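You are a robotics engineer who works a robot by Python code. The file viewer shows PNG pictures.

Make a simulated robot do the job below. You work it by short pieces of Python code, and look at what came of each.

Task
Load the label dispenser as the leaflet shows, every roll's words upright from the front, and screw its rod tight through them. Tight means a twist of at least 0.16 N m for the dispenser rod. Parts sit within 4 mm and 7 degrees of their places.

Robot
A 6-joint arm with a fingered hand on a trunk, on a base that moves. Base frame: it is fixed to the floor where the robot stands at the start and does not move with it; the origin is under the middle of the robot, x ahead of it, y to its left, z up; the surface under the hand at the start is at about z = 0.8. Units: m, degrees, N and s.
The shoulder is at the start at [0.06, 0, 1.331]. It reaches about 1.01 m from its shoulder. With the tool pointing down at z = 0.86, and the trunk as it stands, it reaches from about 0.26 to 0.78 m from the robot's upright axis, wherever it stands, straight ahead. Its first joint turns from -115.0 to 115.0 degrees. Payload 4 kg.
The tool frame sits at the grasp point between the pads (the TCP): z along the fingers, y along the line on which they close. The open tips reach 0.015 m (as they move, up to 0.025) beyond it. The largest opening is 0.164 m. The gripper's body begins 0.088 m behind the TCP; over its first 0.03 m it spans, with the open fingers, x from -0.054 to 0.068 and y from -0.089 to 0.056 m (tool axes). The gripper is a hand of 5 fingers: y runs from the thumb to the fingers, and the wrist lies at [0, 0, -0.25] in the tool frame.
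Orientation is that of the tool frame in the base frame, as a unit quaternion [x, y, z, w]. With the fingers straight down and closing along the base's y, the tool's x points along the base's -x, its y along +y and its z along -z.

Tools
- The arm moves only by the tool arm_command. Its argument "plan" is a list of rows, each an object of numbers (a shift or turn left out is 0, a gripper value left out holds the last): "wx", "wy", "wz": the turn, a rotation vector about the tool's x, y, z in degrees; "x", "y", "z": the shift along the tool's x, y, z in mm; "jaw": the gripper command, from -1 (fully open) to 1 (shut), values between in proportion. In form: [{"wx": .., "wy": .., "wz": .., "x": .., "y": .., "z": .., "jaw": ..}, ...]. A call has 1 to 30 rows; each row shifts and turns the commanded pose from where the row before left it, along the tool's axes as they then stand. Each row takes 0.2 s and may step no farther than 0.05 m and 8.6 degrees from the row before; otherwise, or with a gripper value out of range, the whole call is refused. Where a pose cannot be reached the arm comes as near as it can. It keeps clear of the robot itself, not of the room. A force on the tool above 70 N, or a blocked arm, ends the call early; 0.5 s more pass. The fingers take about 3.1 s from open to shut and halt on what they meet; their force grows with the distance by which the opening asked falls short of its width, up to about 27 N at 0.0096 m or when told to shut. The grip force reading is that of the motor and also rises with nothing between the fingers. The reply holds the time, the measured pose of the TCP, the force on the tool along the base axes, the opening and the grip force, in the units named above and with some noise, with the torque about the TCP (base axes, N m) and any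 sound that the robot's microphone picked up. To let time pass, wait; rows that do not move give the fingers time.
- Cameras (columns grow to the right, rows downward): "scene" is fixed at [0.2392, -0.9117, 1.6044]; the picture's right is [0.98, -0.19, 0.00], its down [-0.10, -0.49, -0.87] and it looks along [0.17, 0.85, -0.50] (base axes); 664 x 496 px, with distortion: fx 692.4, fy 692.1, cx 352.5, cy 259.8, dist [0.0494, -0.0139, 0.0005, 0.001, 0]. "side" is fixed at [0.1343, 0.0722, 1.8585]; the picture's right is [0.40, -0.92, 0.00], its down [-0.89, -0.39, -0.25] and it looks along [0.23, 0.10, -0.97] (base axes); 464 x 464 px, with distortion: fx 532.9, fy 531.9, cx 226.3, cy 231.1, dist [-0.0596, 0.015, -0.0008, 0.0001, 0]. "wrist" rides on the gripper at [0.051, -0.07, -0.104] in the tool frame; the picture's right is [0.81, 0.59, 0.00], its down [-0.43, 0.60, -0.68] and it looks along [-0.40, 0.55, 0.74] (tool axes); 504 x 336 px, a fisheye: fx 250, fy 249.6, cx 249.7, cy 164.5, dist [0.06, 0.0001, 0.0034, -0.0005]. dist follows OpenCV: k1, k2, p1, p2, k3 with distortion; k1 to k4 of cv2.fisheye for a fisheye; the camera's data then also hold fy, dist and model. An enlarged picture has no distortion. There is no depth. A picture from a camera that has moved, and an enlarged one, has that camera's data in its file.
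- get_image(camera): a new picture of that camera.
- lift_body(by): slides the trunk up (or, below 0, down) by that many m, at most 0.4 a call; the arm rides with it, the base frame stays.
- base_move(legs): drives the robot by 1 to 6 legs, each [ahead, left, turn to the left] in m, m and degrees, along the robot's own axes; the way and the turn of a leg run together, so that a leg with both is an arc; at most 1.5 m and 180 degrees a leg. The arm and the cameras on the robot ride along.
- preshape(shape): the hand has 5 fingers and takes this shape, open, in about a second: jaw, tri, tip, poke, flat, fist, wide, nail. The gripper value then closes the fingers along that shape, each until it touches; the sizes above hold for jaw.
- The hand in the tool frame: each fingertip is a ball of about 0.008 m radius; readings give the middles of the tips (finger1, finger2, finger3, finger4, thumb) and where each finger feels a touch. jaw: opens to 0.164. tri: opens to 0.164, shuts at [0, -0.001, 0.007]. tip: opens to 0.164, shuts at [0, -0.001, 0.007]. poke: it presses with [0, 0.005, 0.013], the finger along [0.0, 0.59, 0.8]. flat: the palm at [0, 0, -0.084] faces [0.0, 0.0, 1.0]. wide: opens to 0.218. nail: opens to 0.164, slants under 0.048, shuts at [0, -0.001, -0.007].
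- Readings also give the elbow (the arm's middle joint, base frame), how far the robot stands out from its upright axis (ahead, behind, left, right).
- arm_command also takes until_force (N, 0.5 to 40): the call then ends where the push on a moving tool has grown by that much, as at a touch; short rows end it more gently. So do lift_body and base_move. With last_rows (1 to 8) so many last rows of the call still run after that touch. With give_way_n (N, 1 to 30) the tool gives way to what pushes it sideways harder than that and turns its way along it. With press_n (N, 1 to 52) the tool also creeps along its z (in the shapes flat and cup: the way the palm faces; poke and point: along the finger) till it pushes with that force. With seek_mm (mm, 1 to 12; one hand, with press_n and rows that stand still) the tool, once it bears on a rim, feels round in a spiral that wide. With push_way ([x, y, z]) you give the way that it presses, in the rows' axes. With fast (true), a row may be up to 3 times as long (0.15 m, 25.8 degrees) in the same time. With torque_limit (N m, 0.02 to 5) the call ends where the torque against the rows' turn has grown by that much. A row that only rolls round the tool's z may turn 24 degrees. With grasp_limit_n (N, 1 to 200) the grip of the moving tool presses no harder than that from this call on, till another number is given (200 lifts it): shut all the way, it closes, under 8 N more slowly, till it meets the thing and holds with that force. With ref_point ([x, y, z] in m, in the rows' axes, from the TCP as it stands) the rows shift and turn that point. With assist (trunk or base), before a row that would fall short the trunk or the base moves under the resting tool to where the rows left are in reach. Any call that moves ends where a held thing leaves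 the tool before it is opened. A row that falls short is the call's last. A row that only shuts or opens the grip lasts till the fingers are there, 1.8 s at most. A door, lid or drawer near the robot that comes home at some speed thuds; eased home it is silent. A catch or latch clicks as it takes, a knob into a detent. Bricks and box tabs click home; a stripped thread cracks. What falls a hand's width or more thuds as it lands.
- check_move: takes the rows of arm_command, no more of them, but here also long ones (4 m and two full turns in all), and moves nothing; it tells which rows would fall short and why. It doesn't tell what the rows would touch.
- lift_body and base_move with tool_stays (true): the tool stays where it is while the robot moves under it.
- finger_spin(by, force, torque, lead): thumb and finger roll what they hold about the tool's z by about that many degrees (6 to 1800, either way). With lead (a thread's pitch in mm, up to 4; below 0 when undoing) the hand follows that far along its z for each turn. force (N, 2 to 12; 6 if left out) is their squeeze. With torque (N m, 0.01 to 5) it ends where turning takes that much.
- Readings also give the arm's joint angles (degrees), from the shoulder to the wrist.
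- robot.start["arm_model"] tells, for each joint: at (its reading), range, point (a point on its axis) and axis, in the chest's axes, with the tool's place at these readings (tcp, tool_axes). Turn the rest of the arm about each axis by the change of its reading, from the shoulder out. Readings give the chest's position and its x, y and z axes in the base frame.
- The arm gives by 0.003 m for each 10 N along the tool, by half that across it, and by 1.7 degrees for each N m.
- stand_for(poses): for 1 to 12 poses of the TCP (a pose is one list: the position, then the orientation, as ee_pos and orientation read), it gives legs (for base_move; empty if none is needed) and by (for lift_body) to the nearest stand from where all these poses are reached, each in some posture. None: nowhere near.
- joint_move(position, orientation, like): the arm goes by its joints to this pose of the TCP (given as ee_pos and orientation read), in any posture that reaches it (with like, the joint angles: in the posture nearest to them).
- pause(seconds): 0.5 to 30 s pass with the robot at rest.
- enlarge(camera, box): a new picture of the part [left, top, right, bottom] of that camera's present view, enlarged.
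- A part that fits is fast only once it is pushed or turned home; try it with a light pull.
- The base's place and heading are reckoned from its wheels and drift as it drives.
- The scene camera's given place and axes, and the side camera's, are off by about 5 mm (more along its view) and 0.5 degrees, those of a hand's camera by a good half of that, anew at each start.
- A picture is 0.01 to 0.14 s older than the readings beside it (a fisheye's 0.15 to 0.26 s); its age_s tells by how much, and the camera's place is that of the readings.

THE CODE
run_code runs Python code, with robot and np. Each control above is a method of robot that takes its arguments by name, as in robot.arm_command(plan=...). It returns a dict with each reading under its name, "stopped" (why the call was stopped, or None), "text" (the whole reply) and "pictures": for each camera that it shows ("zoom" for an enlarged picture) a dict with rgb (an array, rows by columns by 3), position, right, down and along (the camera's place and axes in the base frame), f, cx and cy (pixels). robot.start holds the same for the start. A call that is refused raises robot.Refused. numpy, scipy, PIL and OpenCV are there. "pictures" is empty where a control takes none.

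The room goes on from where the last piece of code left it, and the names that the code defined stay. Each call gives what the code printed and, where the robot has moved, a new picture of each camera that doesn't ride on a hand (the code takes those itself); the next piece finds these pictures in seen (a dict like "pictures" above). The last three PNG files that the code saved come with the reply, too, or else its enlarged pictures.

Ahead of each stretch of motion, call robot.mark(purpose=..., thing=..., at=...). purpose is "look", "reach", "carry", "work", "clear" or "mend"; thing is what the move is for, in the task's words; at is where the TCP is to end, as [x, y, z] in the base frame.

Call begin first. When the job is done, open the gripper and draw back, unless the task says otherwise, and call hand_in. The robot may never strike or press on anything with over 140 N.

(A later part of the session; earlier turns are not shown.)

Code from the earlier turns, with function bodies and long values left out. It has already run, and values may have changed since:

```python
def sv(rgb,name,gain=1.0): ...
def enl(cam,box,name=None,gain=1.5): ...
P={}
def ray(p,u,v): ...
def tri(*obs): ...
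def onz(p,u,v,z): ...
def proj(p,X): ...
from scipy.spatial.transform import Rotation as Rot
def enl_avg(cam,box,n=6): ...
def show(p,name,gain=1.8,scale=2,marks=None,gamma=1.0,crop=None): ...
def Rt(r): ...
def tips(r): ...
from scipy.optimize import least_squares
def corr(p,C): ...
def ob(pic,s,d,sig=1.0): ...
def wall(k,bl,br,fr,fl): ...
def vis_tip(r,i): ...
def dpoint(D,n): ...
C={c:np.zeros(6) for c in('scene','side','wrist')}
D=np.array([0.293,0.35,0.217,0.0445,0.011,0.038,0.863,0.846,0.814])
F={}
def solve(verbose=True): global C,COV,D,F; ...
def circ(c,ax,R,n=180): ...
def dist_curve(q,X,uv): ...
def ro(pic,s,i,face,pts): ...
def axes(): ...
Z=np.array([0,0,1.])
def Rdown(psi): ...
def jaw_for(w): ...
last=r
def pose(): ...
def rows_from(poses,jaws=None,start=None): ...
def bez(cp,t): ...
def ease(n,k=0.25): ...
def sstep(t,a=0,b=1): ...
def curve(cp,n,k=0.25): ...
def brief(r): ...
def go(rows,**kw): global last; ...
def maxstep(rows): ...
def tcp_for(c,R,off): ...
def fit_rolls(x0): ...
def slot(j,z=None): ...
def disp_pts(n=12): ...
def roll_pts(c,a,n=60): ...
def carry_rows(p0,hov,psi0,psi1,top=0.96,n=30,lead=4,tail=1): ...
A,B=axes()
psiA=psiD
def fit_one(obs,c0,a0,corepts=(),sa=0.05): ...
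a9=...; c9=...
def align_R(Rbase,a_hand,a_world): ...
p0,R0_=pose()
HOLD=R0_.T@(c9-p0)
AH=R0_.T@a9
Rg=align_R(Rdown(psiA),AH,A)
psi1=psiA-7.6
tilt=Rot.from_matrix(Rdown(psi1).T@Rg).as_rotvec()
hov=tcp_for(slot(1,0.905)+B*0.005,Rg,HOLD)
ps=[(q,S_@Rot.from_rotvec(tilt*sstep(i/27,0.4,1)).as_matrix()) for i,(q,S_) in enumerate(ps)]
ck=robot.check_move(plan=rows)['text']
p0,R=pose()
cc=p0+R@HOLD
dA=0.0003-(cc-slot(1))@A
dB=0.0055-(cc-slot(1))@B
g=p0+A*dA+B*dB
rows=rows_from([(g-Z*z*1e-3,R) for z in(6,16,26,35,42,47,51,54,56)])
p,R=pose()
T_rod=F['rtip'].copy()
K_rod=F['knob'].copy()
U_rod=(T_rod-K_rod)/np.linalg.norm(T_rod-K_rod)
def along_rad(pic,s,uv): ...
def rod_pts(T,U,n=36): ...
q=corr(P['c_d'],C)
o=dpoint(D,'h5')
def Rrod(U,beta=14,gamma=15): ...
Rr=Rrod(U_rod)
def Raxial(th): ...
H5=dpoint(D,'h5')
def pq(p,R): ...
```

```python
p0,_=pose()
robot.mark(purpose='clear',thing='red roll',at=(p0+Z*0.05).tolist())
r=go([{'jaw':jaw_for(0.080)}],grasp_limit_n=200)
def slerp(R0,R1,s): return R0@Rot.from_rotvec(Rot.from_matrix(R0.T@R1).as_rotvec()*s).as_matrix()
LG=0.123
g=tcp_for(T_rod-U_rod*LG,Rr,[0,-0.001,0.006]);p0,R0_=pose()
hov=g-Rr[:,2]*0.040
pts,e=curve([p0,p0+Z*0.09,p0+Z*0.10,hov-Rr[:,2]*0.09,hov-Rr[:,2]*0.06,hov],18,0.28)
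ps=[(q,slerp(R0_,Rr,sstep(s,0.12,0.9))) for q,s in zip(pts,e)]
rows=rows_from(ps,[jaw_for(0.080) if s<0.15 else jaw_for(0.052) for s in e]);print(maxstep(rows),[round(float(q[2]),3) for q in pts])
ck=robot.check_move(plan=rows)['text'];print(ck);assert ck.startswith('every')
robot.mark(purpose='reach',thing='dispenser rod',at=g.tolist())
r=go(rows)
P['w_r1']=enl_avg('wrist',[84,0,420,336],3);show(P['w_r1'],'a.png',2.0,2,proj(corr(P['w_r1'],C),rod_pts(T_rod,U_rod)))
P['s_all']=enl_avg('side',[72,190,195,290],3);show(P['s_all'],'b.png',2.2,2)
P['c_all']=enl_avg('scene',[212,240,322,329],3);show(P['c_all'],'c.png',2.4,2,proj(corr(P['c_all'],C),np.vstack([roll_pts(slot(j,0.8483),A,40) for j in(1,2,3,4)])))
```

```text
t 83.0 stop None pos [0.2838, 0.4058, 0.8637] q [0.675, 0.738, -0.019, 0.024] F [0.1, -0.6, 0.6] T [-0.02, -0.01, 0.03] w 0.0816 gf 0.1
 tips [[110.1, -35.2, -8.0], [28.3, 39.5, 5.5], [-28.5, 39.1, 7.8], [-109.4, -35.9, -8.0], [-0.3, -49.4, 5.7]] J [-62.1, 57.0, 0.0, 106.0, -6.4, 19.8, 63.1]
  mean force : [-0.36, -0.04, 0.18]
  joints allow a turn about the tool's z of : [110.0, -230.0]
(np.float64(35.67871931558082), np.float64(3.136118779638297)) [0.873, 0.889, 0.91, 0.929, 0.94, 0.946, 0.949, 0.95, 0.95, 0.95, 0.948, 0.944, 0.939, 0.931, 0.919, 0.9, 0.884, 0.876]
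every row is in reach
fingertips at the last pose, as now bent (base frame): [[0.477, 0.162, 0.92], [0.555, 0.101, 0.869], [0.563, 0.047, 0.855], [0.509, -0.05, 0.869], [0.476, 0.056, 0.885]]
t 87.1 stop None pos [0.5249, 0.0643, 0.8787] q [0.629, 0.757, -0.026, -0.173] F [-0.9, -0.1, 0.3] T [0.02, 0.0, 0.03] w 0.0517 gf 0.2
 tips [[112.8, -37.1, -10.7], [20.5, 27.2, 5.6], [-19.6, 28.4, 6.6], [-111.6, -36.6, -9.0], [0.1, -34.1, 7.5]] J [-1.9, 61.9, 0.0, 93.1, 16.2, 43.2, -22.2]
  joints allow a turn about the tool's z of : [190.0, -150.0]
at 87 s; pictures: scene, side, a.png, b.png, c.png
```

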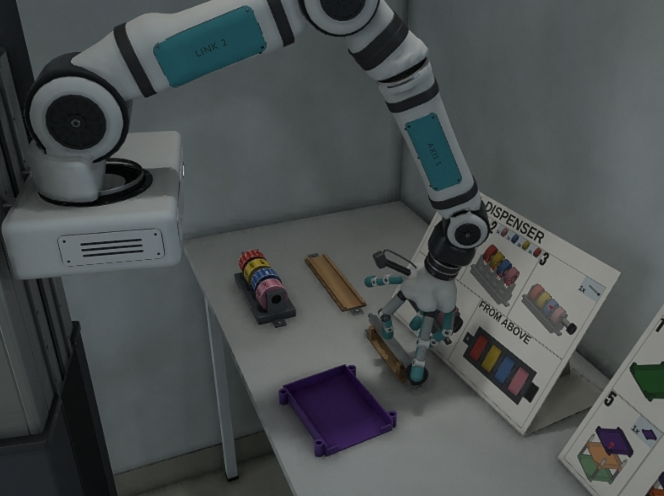

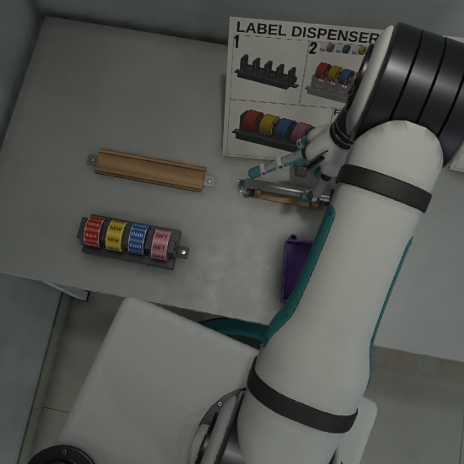

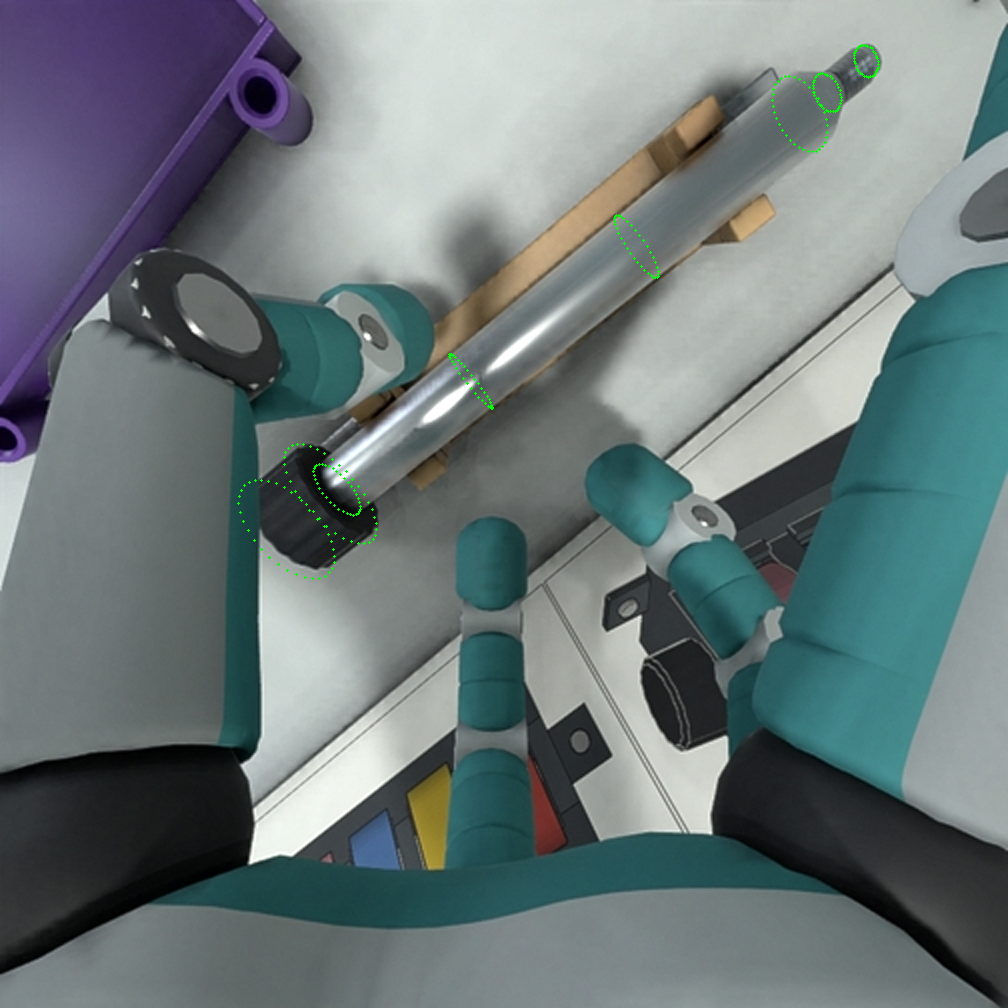

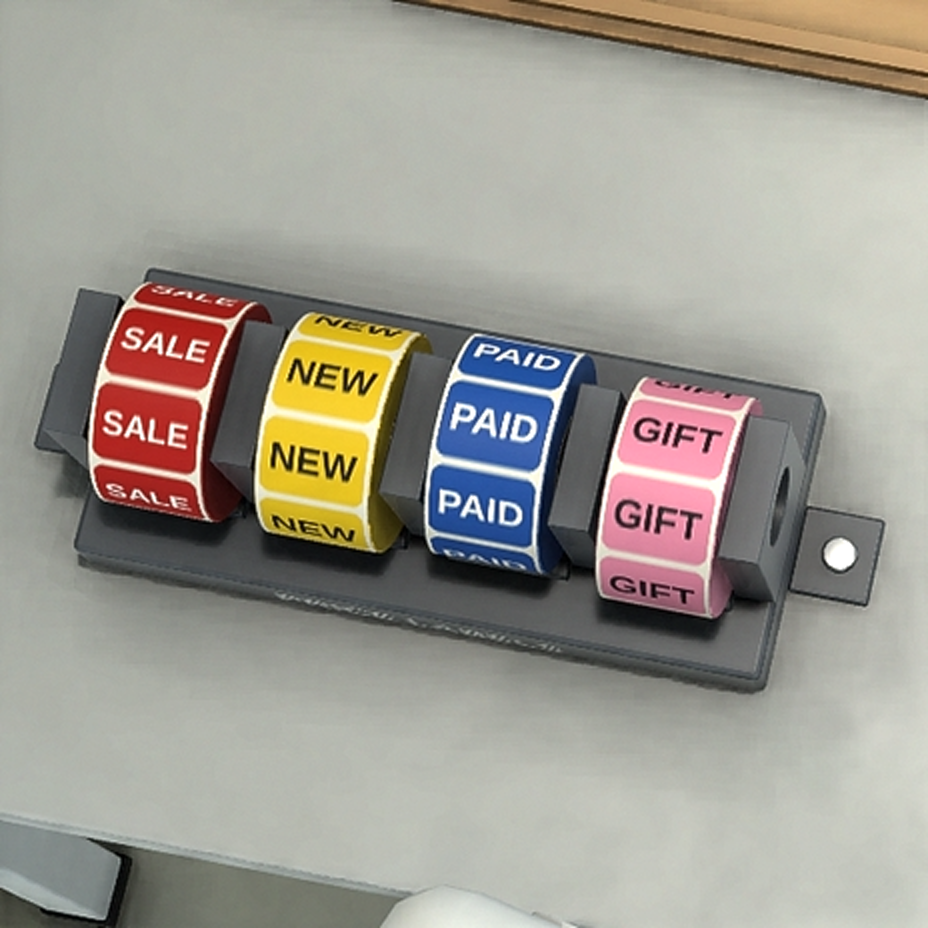

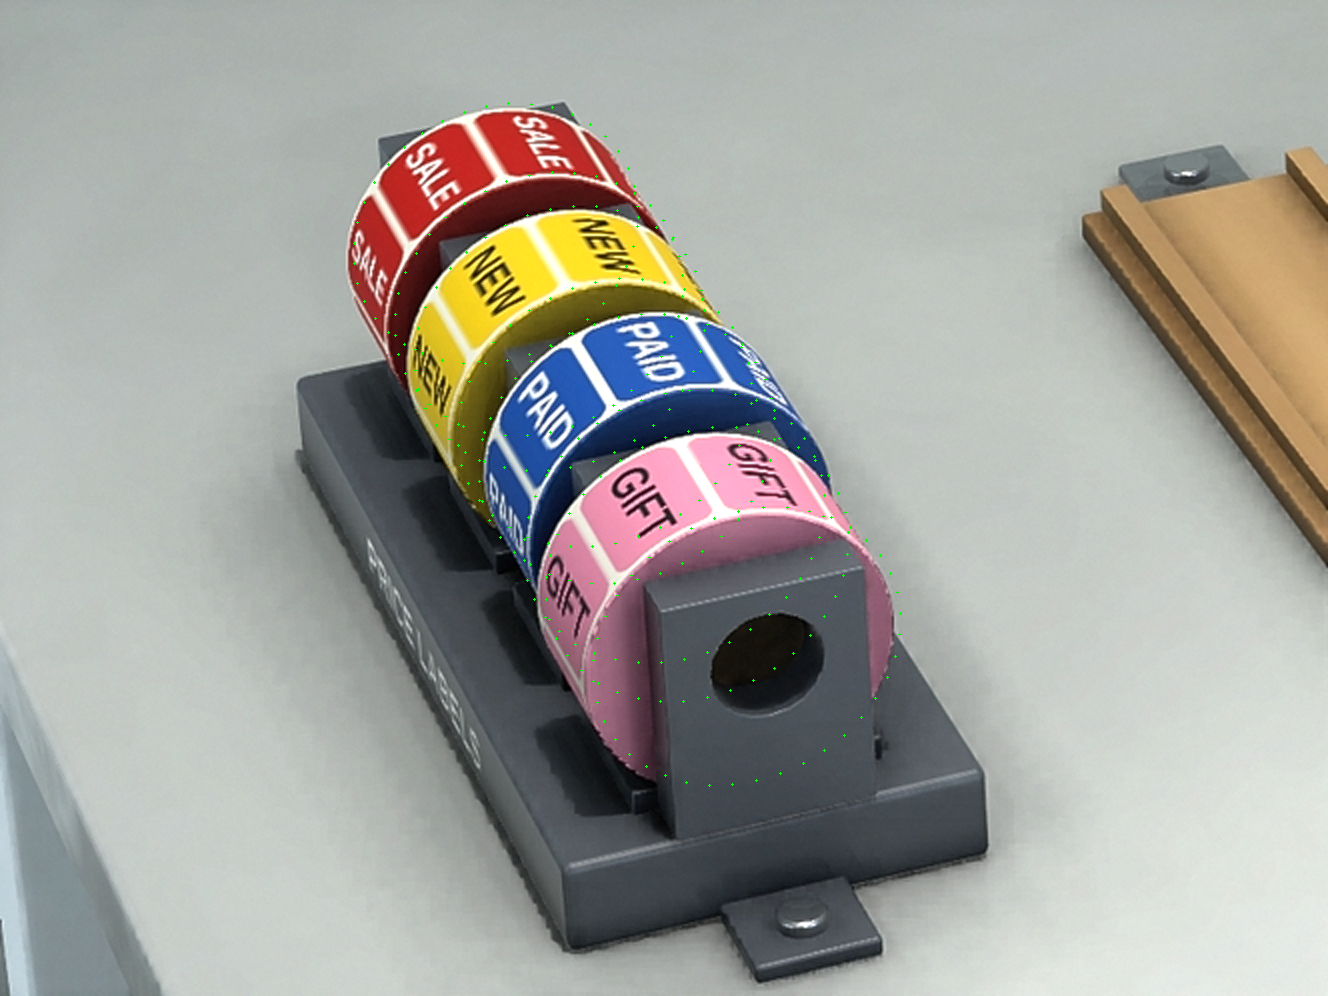

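```python
p0,R0_=pose();print('err at hover',(p0-hov)@np.c_[A,B,Z])
pts,e=curve([p0,g-Rr[:,2]*0.02,g],6)
r=go(rows_from([(q,Rr) for q in pts]),until_force=4)
p,R=pose();print('err',(p-g)@np.c_[A,B,Z]);print((tips(r)-T_rod)@np.c_[A,B,Z])
P['w_r2']=enl_avg('wrist',[84,0,420,336],3);show(P['w_r2'],'a.png',2.0,2,proj(corr(P['w_r2'],C),rod_pts(T_rod,U_rod)))
P['c_r2']=enl_avg('scene',[340,280,480,400],3);show(P['c_r2'],'b.png',2.2,2)
```

```text
err at hover [-0.0003  0.      0.0028]
t 89.3 stop None pos [0.5135, 0.0721, 0.8362] q [0.629, 0.757, -0.027, -0.173] F [0.6, 0.1, -0.8] T [-0.01, -0.01, -0.01] w 0.0517 gf 0.1
 tips [[112.8, -37.1, -10.7], [20.5, 27.2, 5.6], [-19.6, 28.4, 6.6], [-111.6, -36.6, -9.0], [0.1, -34.1, 7.5]] J [-2.8, 66.8, 0.0, 91.6, 17.7, 39.8, -23.1]
  joints allow a turn about the tool's z of : [190.0, -150.0]
err [ 0.0001  0.0006 -0.0022]
[[-0.0172 -0.023   0.0486]
 [-0.1032  0.0291 -0.0044]
 [-0.142   0.0275 -0.0148]
 [-0.2348 -0.0373 -0.0043]
 [-0.1224 -0.0319  0.005 ]]
at 89 s; pictures: scene, side, a.png, b.png
```

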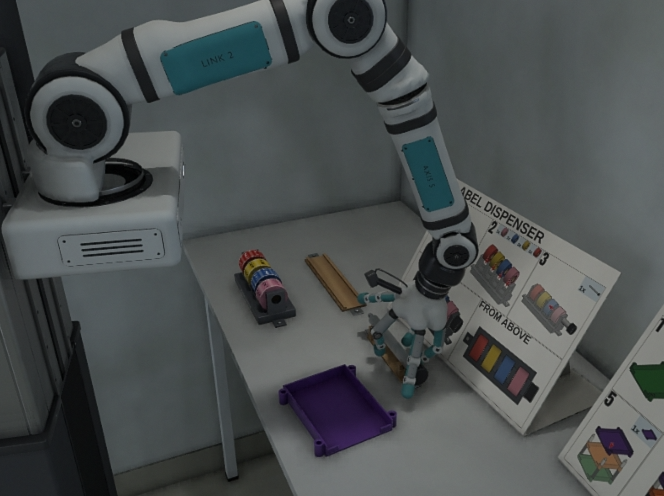

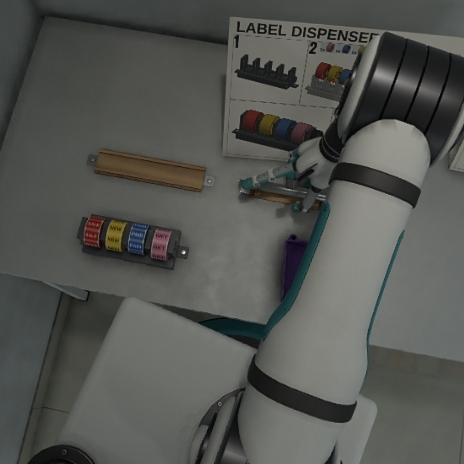

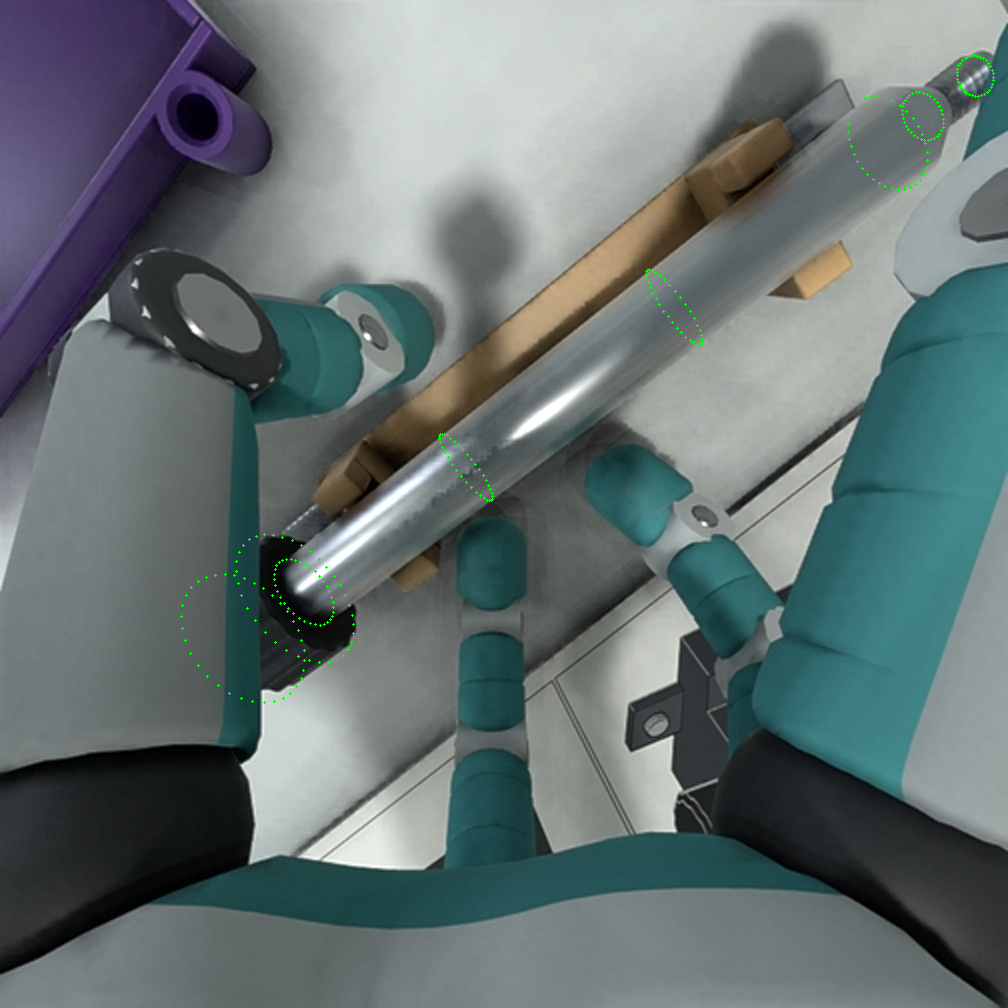

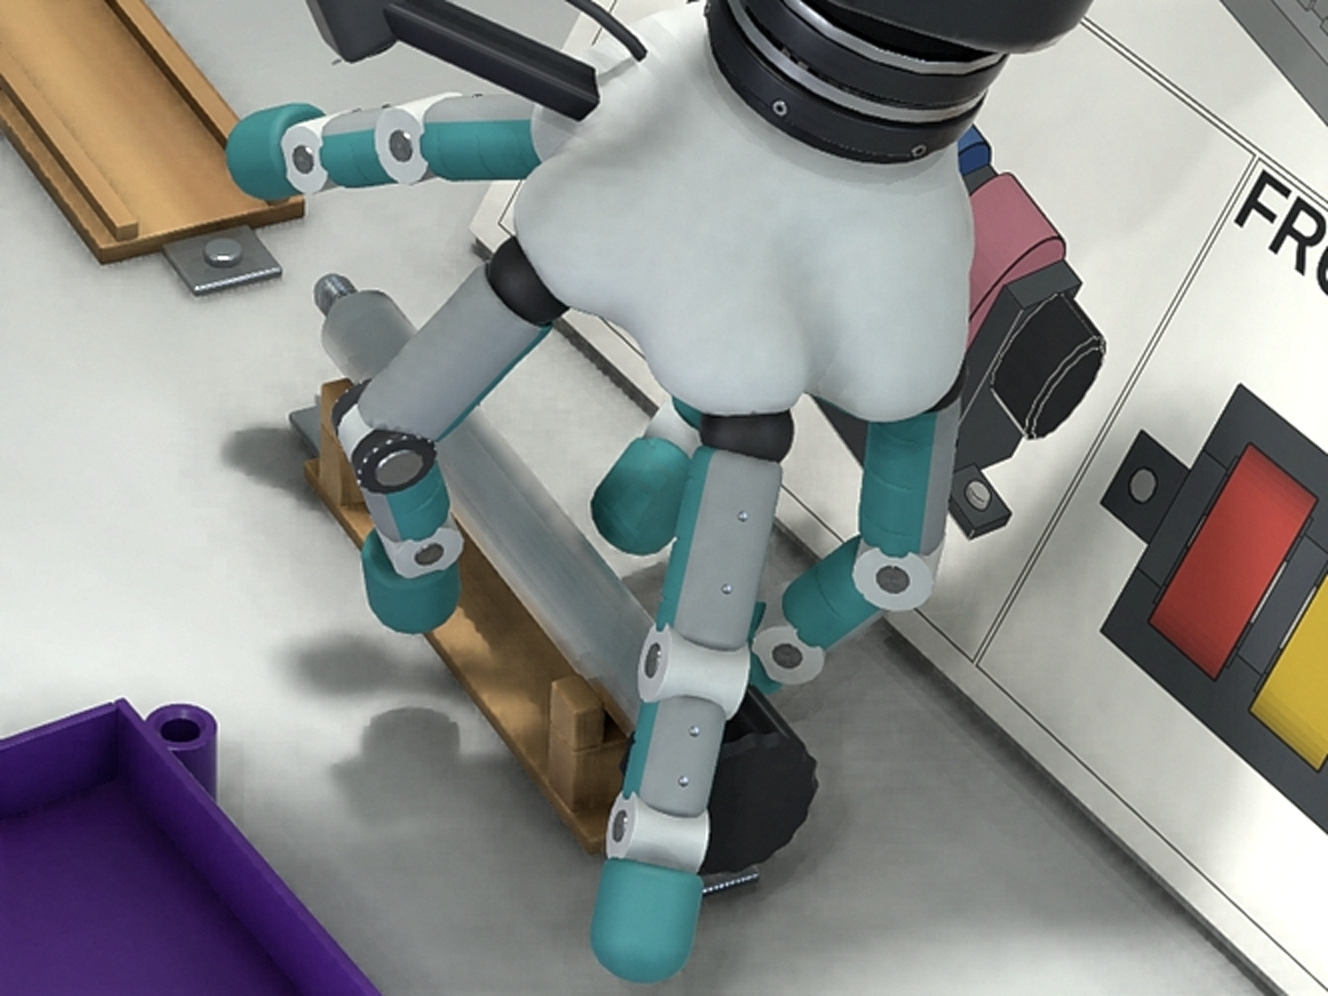

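```python
r=go([{'z':-2.0},{'jaw':1.0},{},{}],grasp_limit_n=12)
p,R=pose();print('err',(p-g)@np.c_[A,B,Z]);print((tips(r)-T_rod)@np.c_[A,B,Z])
P['w_r3']=enl_avg('wrist',[84,0,420,336],3);show(P['w_r3'],'a.png',2.0,2,proj(corr(P['w_r3'],C),rod_pts(T_rod,U_rod)))
```

```text
t 91.6 stop None pos [0.5125, 0.0713, 0.8392] q [0.629, 0.757, -0.026, -0.173] F [0.1, -0.5, 0.2] T [-0.04, 0.03, 0.04] w 0.0178 gf 11.7
 tips [[105.4, -34.5, -3.7], [9.1, 13.6, 6.2], [-9.3, 14.2, 7.5], [-104.3, -33.7, -3.2], [0.0, -17.3, 7.1]] J [-2.8, 66.5, 0.0, 91.7, 17.7, 40.0, -23.1]
  mean force : [0.83, -0.22, 0.6]
  touch : [None, [0.0088, 0.0079, 0.007], [-0.0087, 0.0089, 0.0057], None, [0.0003, -0.0117, 0.0079]]
  joints allow a turn about the tool's z of : [190.0, -150.0]
err [-0.0005 -0.0005  0.0008]
[[-0.0234 -0.0239  0.0427]
 [-0.1147  0.014  -0.001 ]
 [-0.1322  0.0131 -0.0066]
 [-0.2269 -0.0367 -0.0061]
 [-0.1232 -0.0167  0.004 ]]
at 92 s; pictures: scene, side, a.png
```

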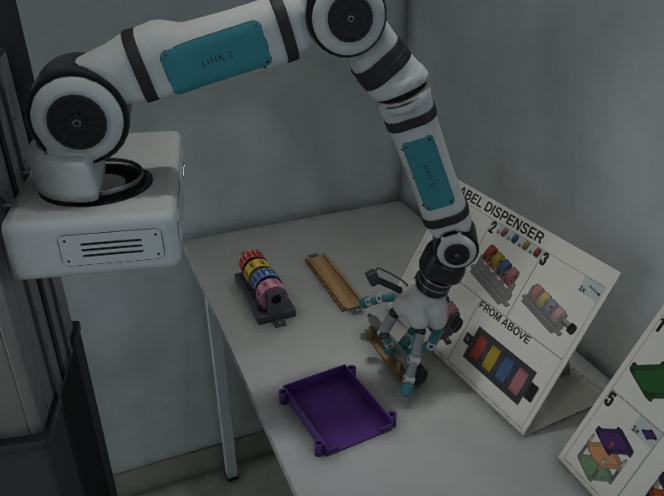

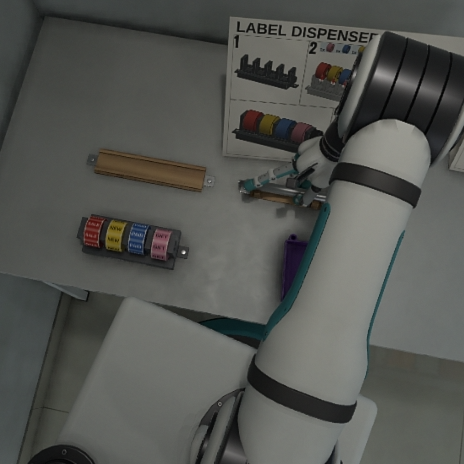

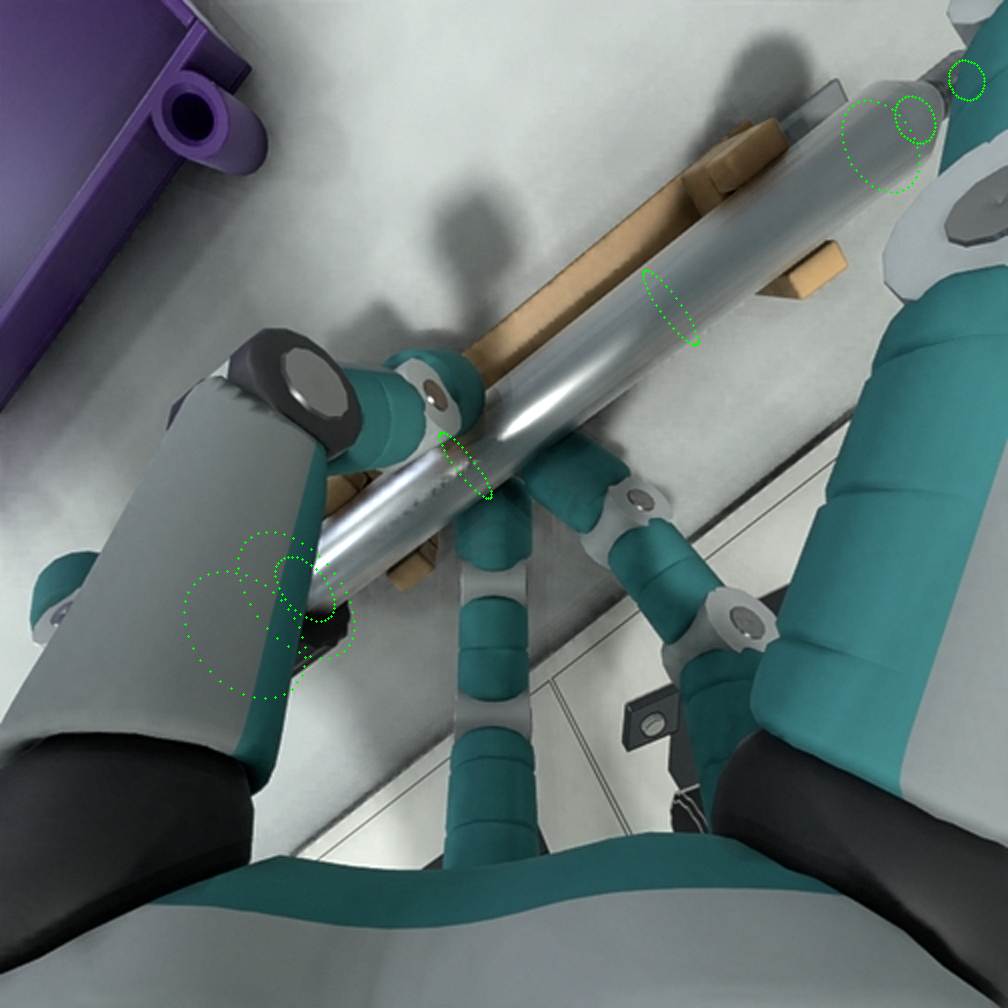

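```python
p0,R0_=pose()
TH=R0_.T@(T_rod-p0);UH=R0_.T@U_rod
robot.mark(purpose='carry',thing='dispenser rod',at=(H5-A*(LG+0.006)).tolist())
r=go(rows_from([(p0+Z*z*1e-3,R0_) for z in(2,6,12,19,26,31)]))
p,R=pose()
P['w_r4']=enl_avg('wrist',[84,0,420,336],3);show(P['w_r4'],'a.png',2.0,2,proj(corr(P['w_r4'],C),rod_pts(p+R@TH,R@UH)))
P['c_r4']=enl_avg('scene',[340,270,480,390],3);show(P['c_r4'],'b.png',2.2,2,proj(corr(P['c_r4'],C),rod_pts(p+R@TH,R@UH)))
```

```text
t 93.3 stop None pos [0.5144, 0.0719, 0.8706] q [0.629, 0.757, -0.026, -0.173] F [-0.9, -1.8, -1.8] T [0.0, 0.01, 0.01] w 0.0172 gf 11.6
 tips [[89.3, -29.1, 5.3], [9.3, 13.1, 5.6], [-9.3, 14.2, 7.5], [-88.9, -28.7, 5.0], [0.0, -17.3, 7.1]] J [-2.8, 62.0, 0.0, 94.7, 17.2, 41.5, -22.4]
  touch : [None, [0.0092, 0.0082, 0.0066], [-0.0085, 0.0082, 0.0062], None, [0.0001, -0.0112, 0.0081]]
  joints allow a turn about the tool's z of : [190.0, -150.0]
at 93 s; pictures: scene, side, a.png, b.png
```

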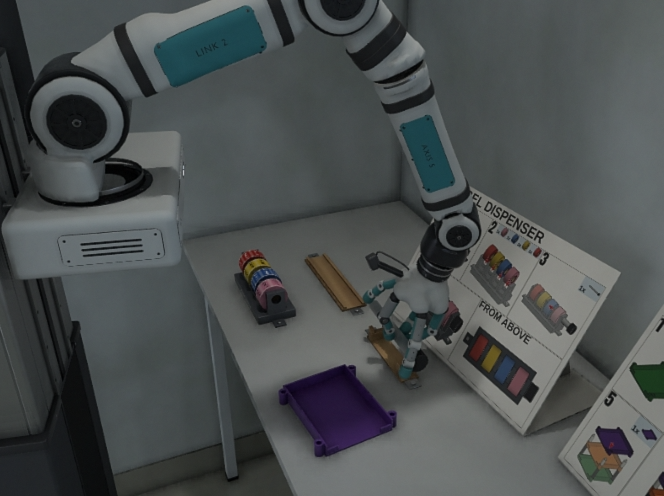

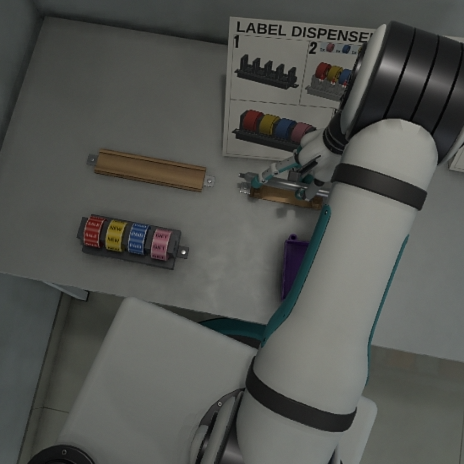

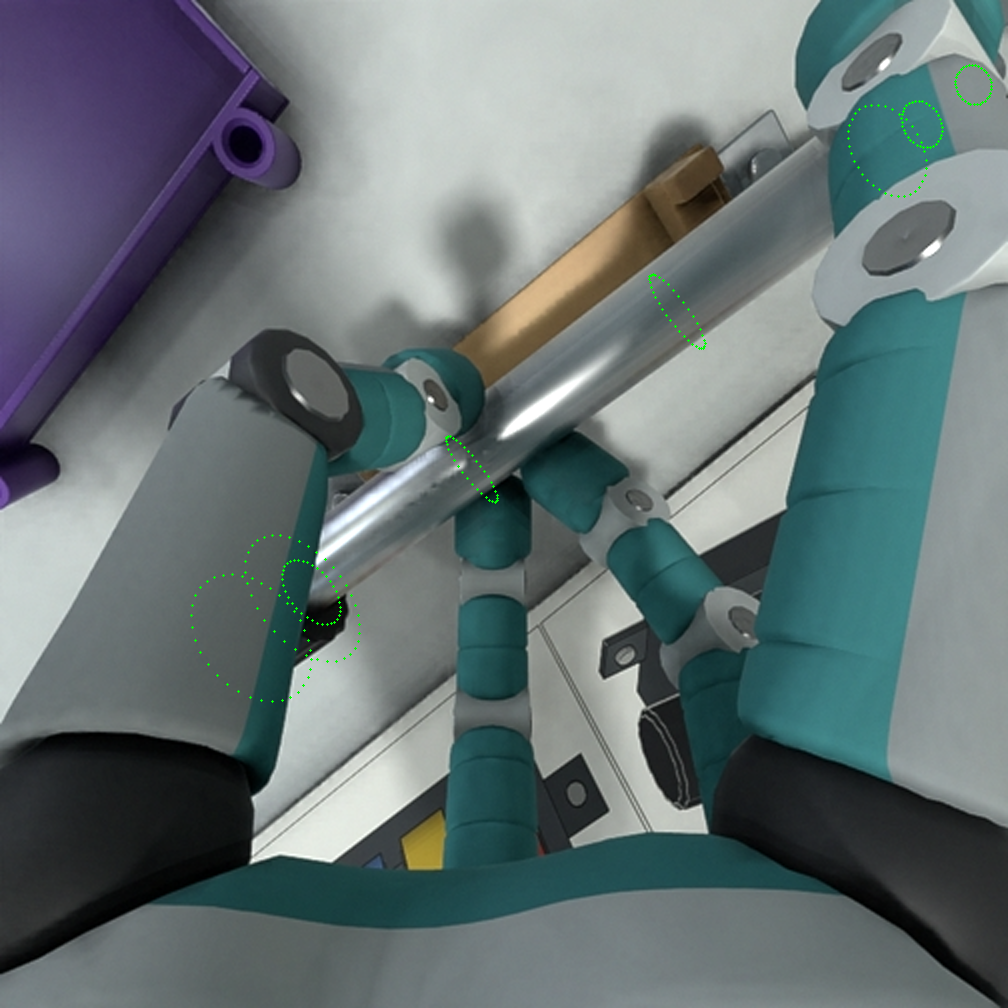

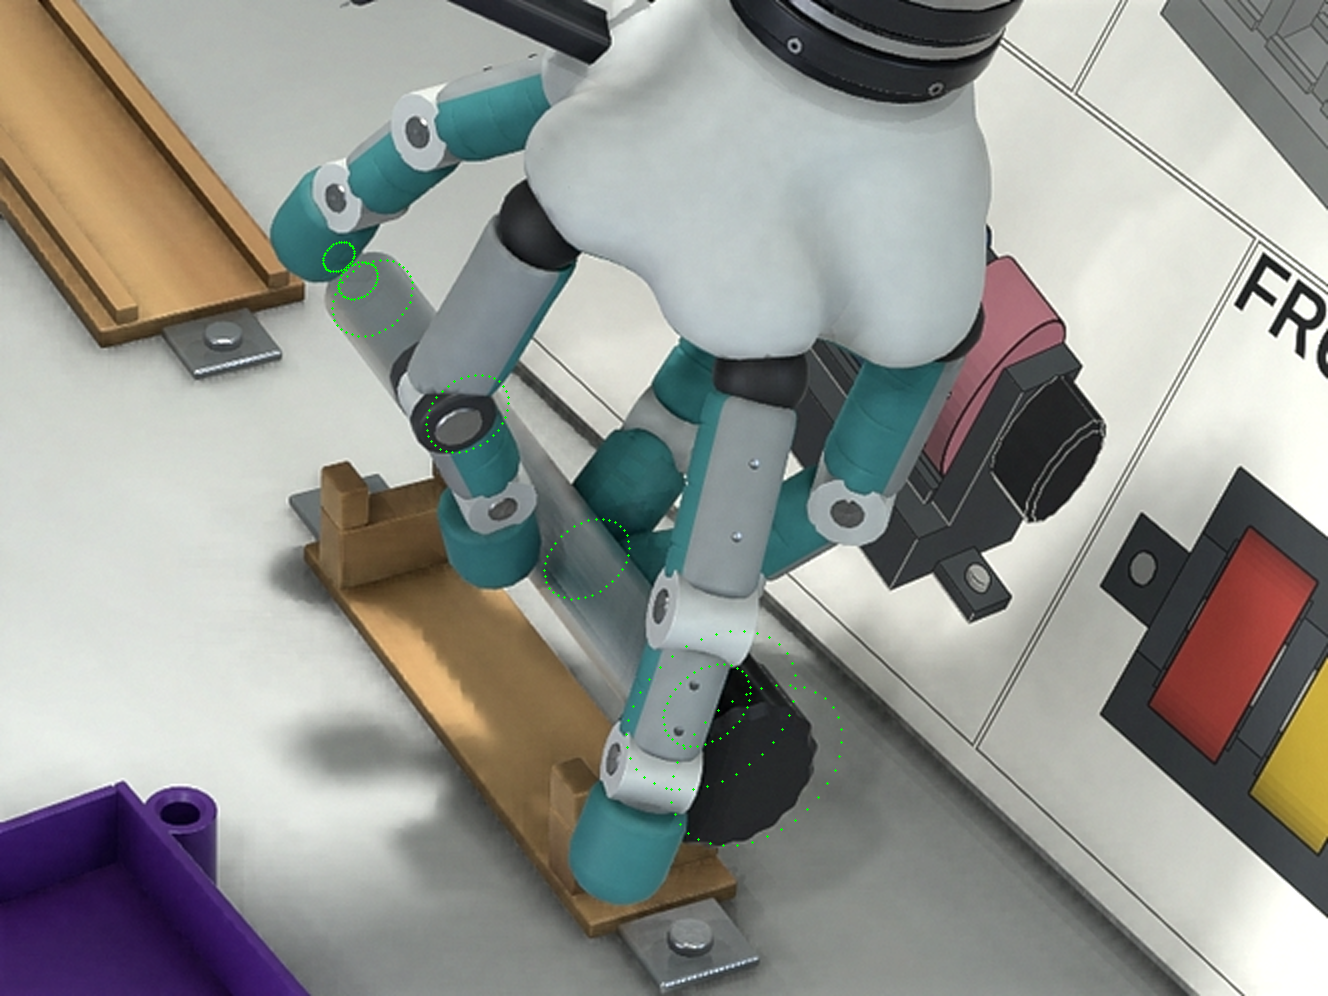

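```python
P['s_r4']=enl_avg('side',[232,140,342,230],4);show(P['s_r4'],'a.png',2.0,2)
P['w_r4b']=enl_avg('wrist',[160,30,380,230],4);show(P['w_r4b'],'b.png',2.0,2)
P['c_r4b']=enl_avg('scene',[350,290,460,380],4);show(P['c_r4b'],'c.png',2.2,2)
```

```text
at 93 s; pictures: a.png, b.png, c.png
```

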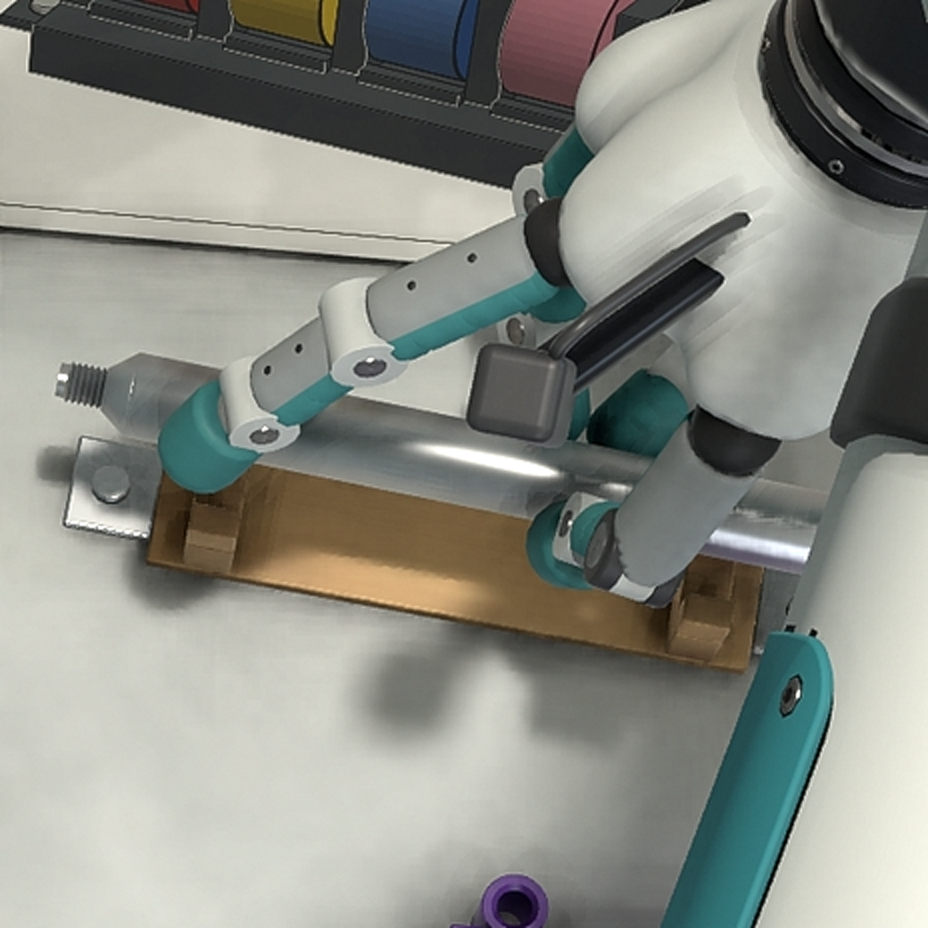

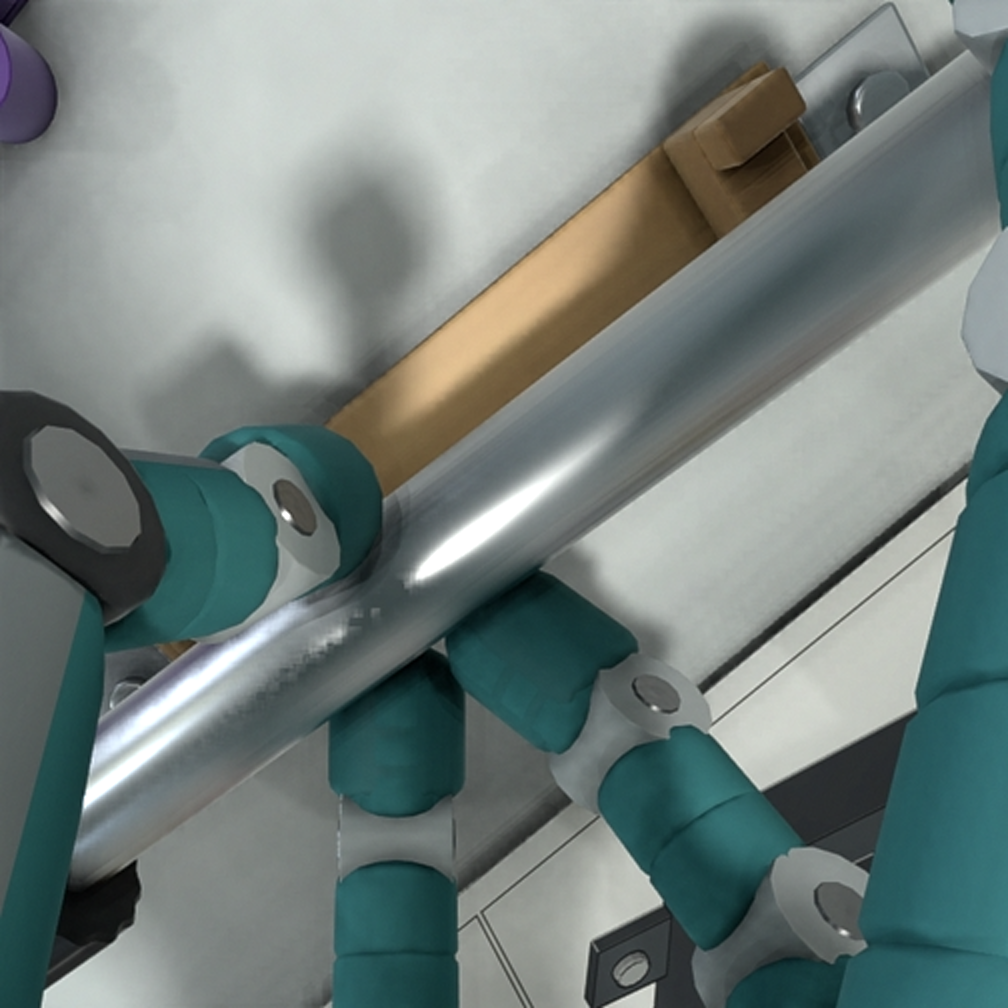

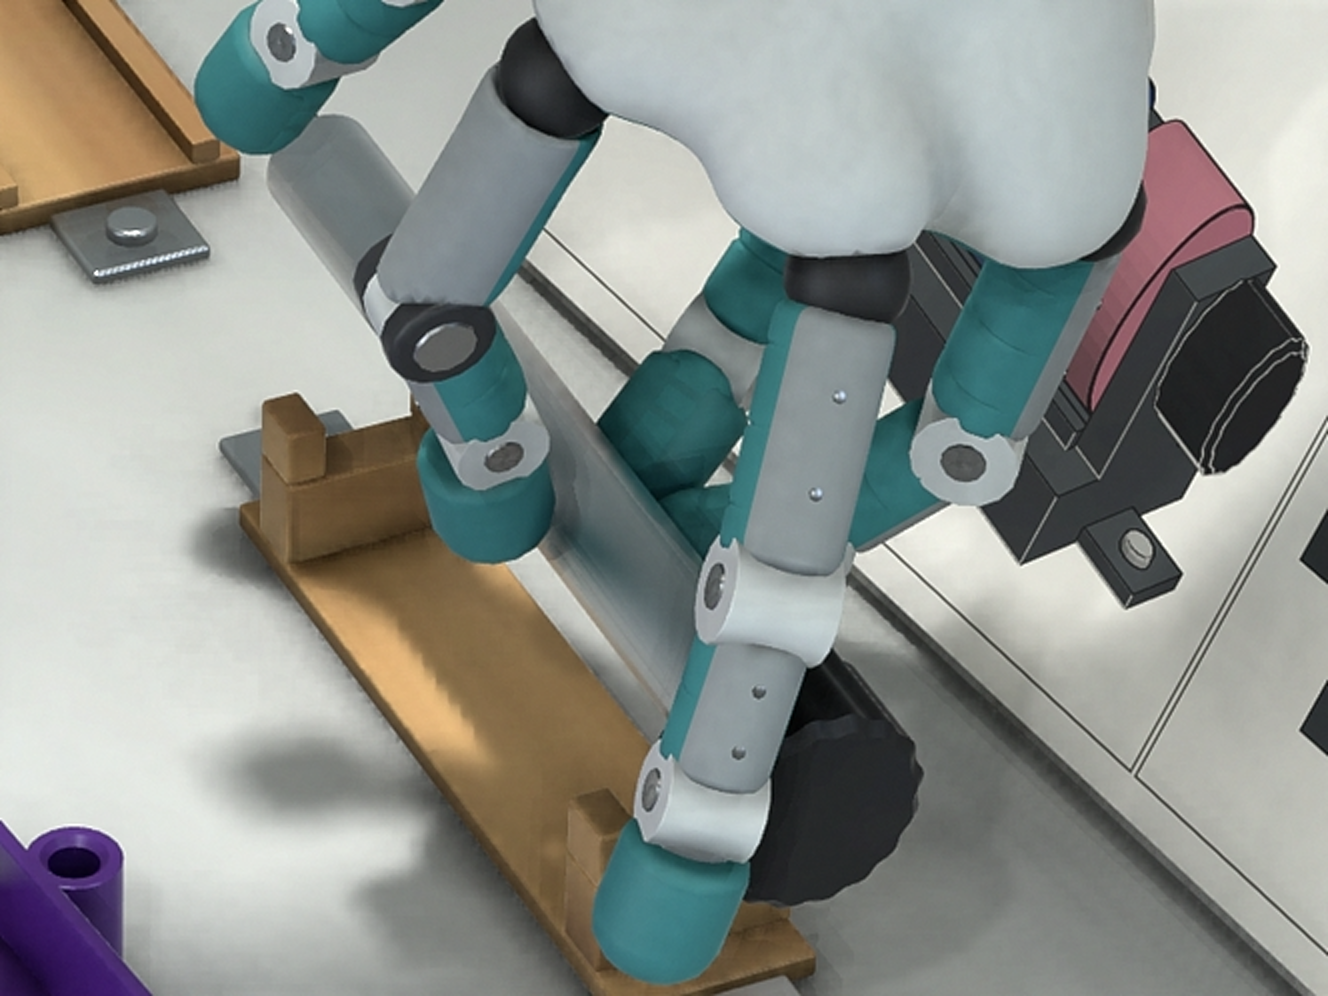

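```python
RS=0.0099
def fit_rod(sil,pts,T0,U0,prior=(5,5,5,.1,.1)):
    u=np.cross(U0,Z);u/=np.linalg.norm(u);v=np.cross(u,U0)
    def un(x):
        U=U0+x[3]*u+x[4]*v;return T0+x[:3]*1e-3,U/np.linalg.norm(U)
    def res(x):
        T,U=un(x);o=[]
        for pic,s,uvs in sil:
            q=corr(P[pic],C);sig=0.25 if q['cam']=='wrist' else 0.4
            for uv in uvs:
                o_,d=ray(q,(uv[0]+.5)/s-.5,(uv[1]+.5)/s-.5);n=np.cross(d,U);n/=np.linalg.norm(n)
                o.append((abs((o_-T)@n)-RS)*1e3/sig)
        for pic,s,al,uv in pts:
            o_,d=ray(corr(P[pic],C),(uv[0]+.5)/s-.5,(uv[1]+.5)/s-.5);o+=list(np.cross(T-U*al*1e-3-o_,d)*1e3/0.5)
        return np.r_[o,x/np.array(prior)]
    s=least_squares(res,np.zeros(5),x_scale=[1,1,1,.01,.01],loss='soft_l1');print('res',s.fun.round(1));return un(s.x)
p,R=pose()
T,U=fit_rod([('s_r4',2,[(145,352),(210,366),(300,472),(500,511),(440,413),(800,573),(815,492),(130,429)]),
 ('w_r4b',2,[(900,100),(720,238),(560,362),(400,487),(130,697),(960,264),(760,412),(600,525),(330,719),(160,842)]),
 ('c_r4b',2,[(280,210),(345,295),(390,157),(410,186),(560,378),(640,477),(560,573),(650,694)])],[('s_r4',2,0,(59,382))],p+R@TH,R@UH)
print('tip shift',(T-(p+R@TH))@np.c_[A,B,Z],'dir',U@np.c_[A,B,Z])
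TH=R.T@(T-p);UH=R.T@U;print(TH,UH)
```

```text
res [ 2.   1.5 -0.8 -1.7  1.1 -0.9 -0.8 -5.8  0.4  0.8  0.7  0.1 -0.5 -0.8  0.8 -0.1 -0.4 -0.2  1.6  1.3  0.5 -0.4 -0.6  0.2 -0.3  0.2 -0.   0.2  0.
 -0.4 -0.   0.8  0.1  0.2]
tip shift [ 0.0003 -0.0018  0.0038] dir [0.9997 0.0145 0.0182]
[ 0.1209 -0.0033  0.033 ] [0.9761 0.0063 0.2174]
at 93 s; pictures: none, as the robot has not moved
```

```python
p0,R0_=pose()
Ri=align_R(R0_,UH,A)
g=H5-A*0.008-Ri@TH
pts,e=curve([p0,p0+Z*0.012-B*0.06,g-A*0.045+Z*0.022,g-A*0.03,g],13,0.3)
rows=rows_from([(q,slerp(R0_,Ri,s)) for q,s in zip(pts,e)]);print(maxstep(rows),((np.array(pts)-g)@np.c_[A,B,Z]*1e3).round().tolist())
ck=robot.check_move(plan=rows)['text'];print(ck);assert ck.startswith('every')
robot.mark(purpose='carry',thing='dispenser rod',at=g.tolist())
r=go(rows)
p,R=pose();print('tip',(p+R@TH-H5)@np.c_[A,B,Z],(R@UH)@np.c_[A,B,Z])
P['s_i1']=enl_avg('side',[160,205,290,310],4);show(P['s_i1'],'a.png',2.0,2,proj(corr(P['s_i1'],C),rod_pts(H5-A*0.008,A)))
P['w_i1']=enl_avg('wrist',[160,30,380,230],4);show(P['w_i1'],'b.png',2.0,2)
P['c_i1']=enl_avg('scene',[245,280,375,385],4);show(P['c_i1'],'c.png',2.2,2,proj(corr(P['c_i1'],C),rod_pts(H5-A*0.008,A)))
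```

```text
(np.float64(19.53209446014431), np.float64(0.13002307487519282)) [[-88.0, 153.0, 15.0], [-87.0, 143.0, 17.0], [-85.0, 128.0, 18.0], [-81.0, 109.0, 20.0], [-75.0, 90.0, 20.0], [-69.0, 71.0, 20.0], [-61.0, 53.0, 18.0], [-53.0, 36.0, 16.0], [-42.0, 20.0, 12.0], [-29.0, 7.0, 7.0], [-16.0, 1.0, 2.0], [-5.0, 0.0, 0.0], [0.0, 0.0, 0.0]]
every row is in reach
fingertips at the last pose, as now bent (base frame): [[0.296, 0.204, 0.88], [0.348, 0.136, 0.85], [0.352, 0.119, 0.845], [0.325, 0.032, 0.841], [0.321, 0.121, 0.855]]
t 96.6 stop None pos [0.3396, 0.1237, 0.8593] q [0.625, 0.761, -0.032, -0.169] F [0.8, -0.4, -1.6] T [0.0, -0.02, 0.02] w 0.0173 gf 11.7
 tips [[89.3, -29.1, 5.3], [9.3, 13.1, 5.6], [-10.4, 12.9, 7.1], [-88.9, -28.7, 5.0], [0.0, -17.3, 7.1]] J [-13.0, 55.7, 0.0, 123.1, 39.6, 20.7, -37.7]
  touch : [None, [0.0091, 0.0068, 0.0068], [-0.0094, 0.0087, 0.0055], None, [-0.0004, -0.0123, 0.0083]]
  joints allow a turn about the tool's z of : [210.0, -130.0]
tip [-0.0073 -0.0007  0.0035] [1.     0.0012 0.006 ]
at 97 s; pictures: scene, side, a.png, b.png, c.png
```

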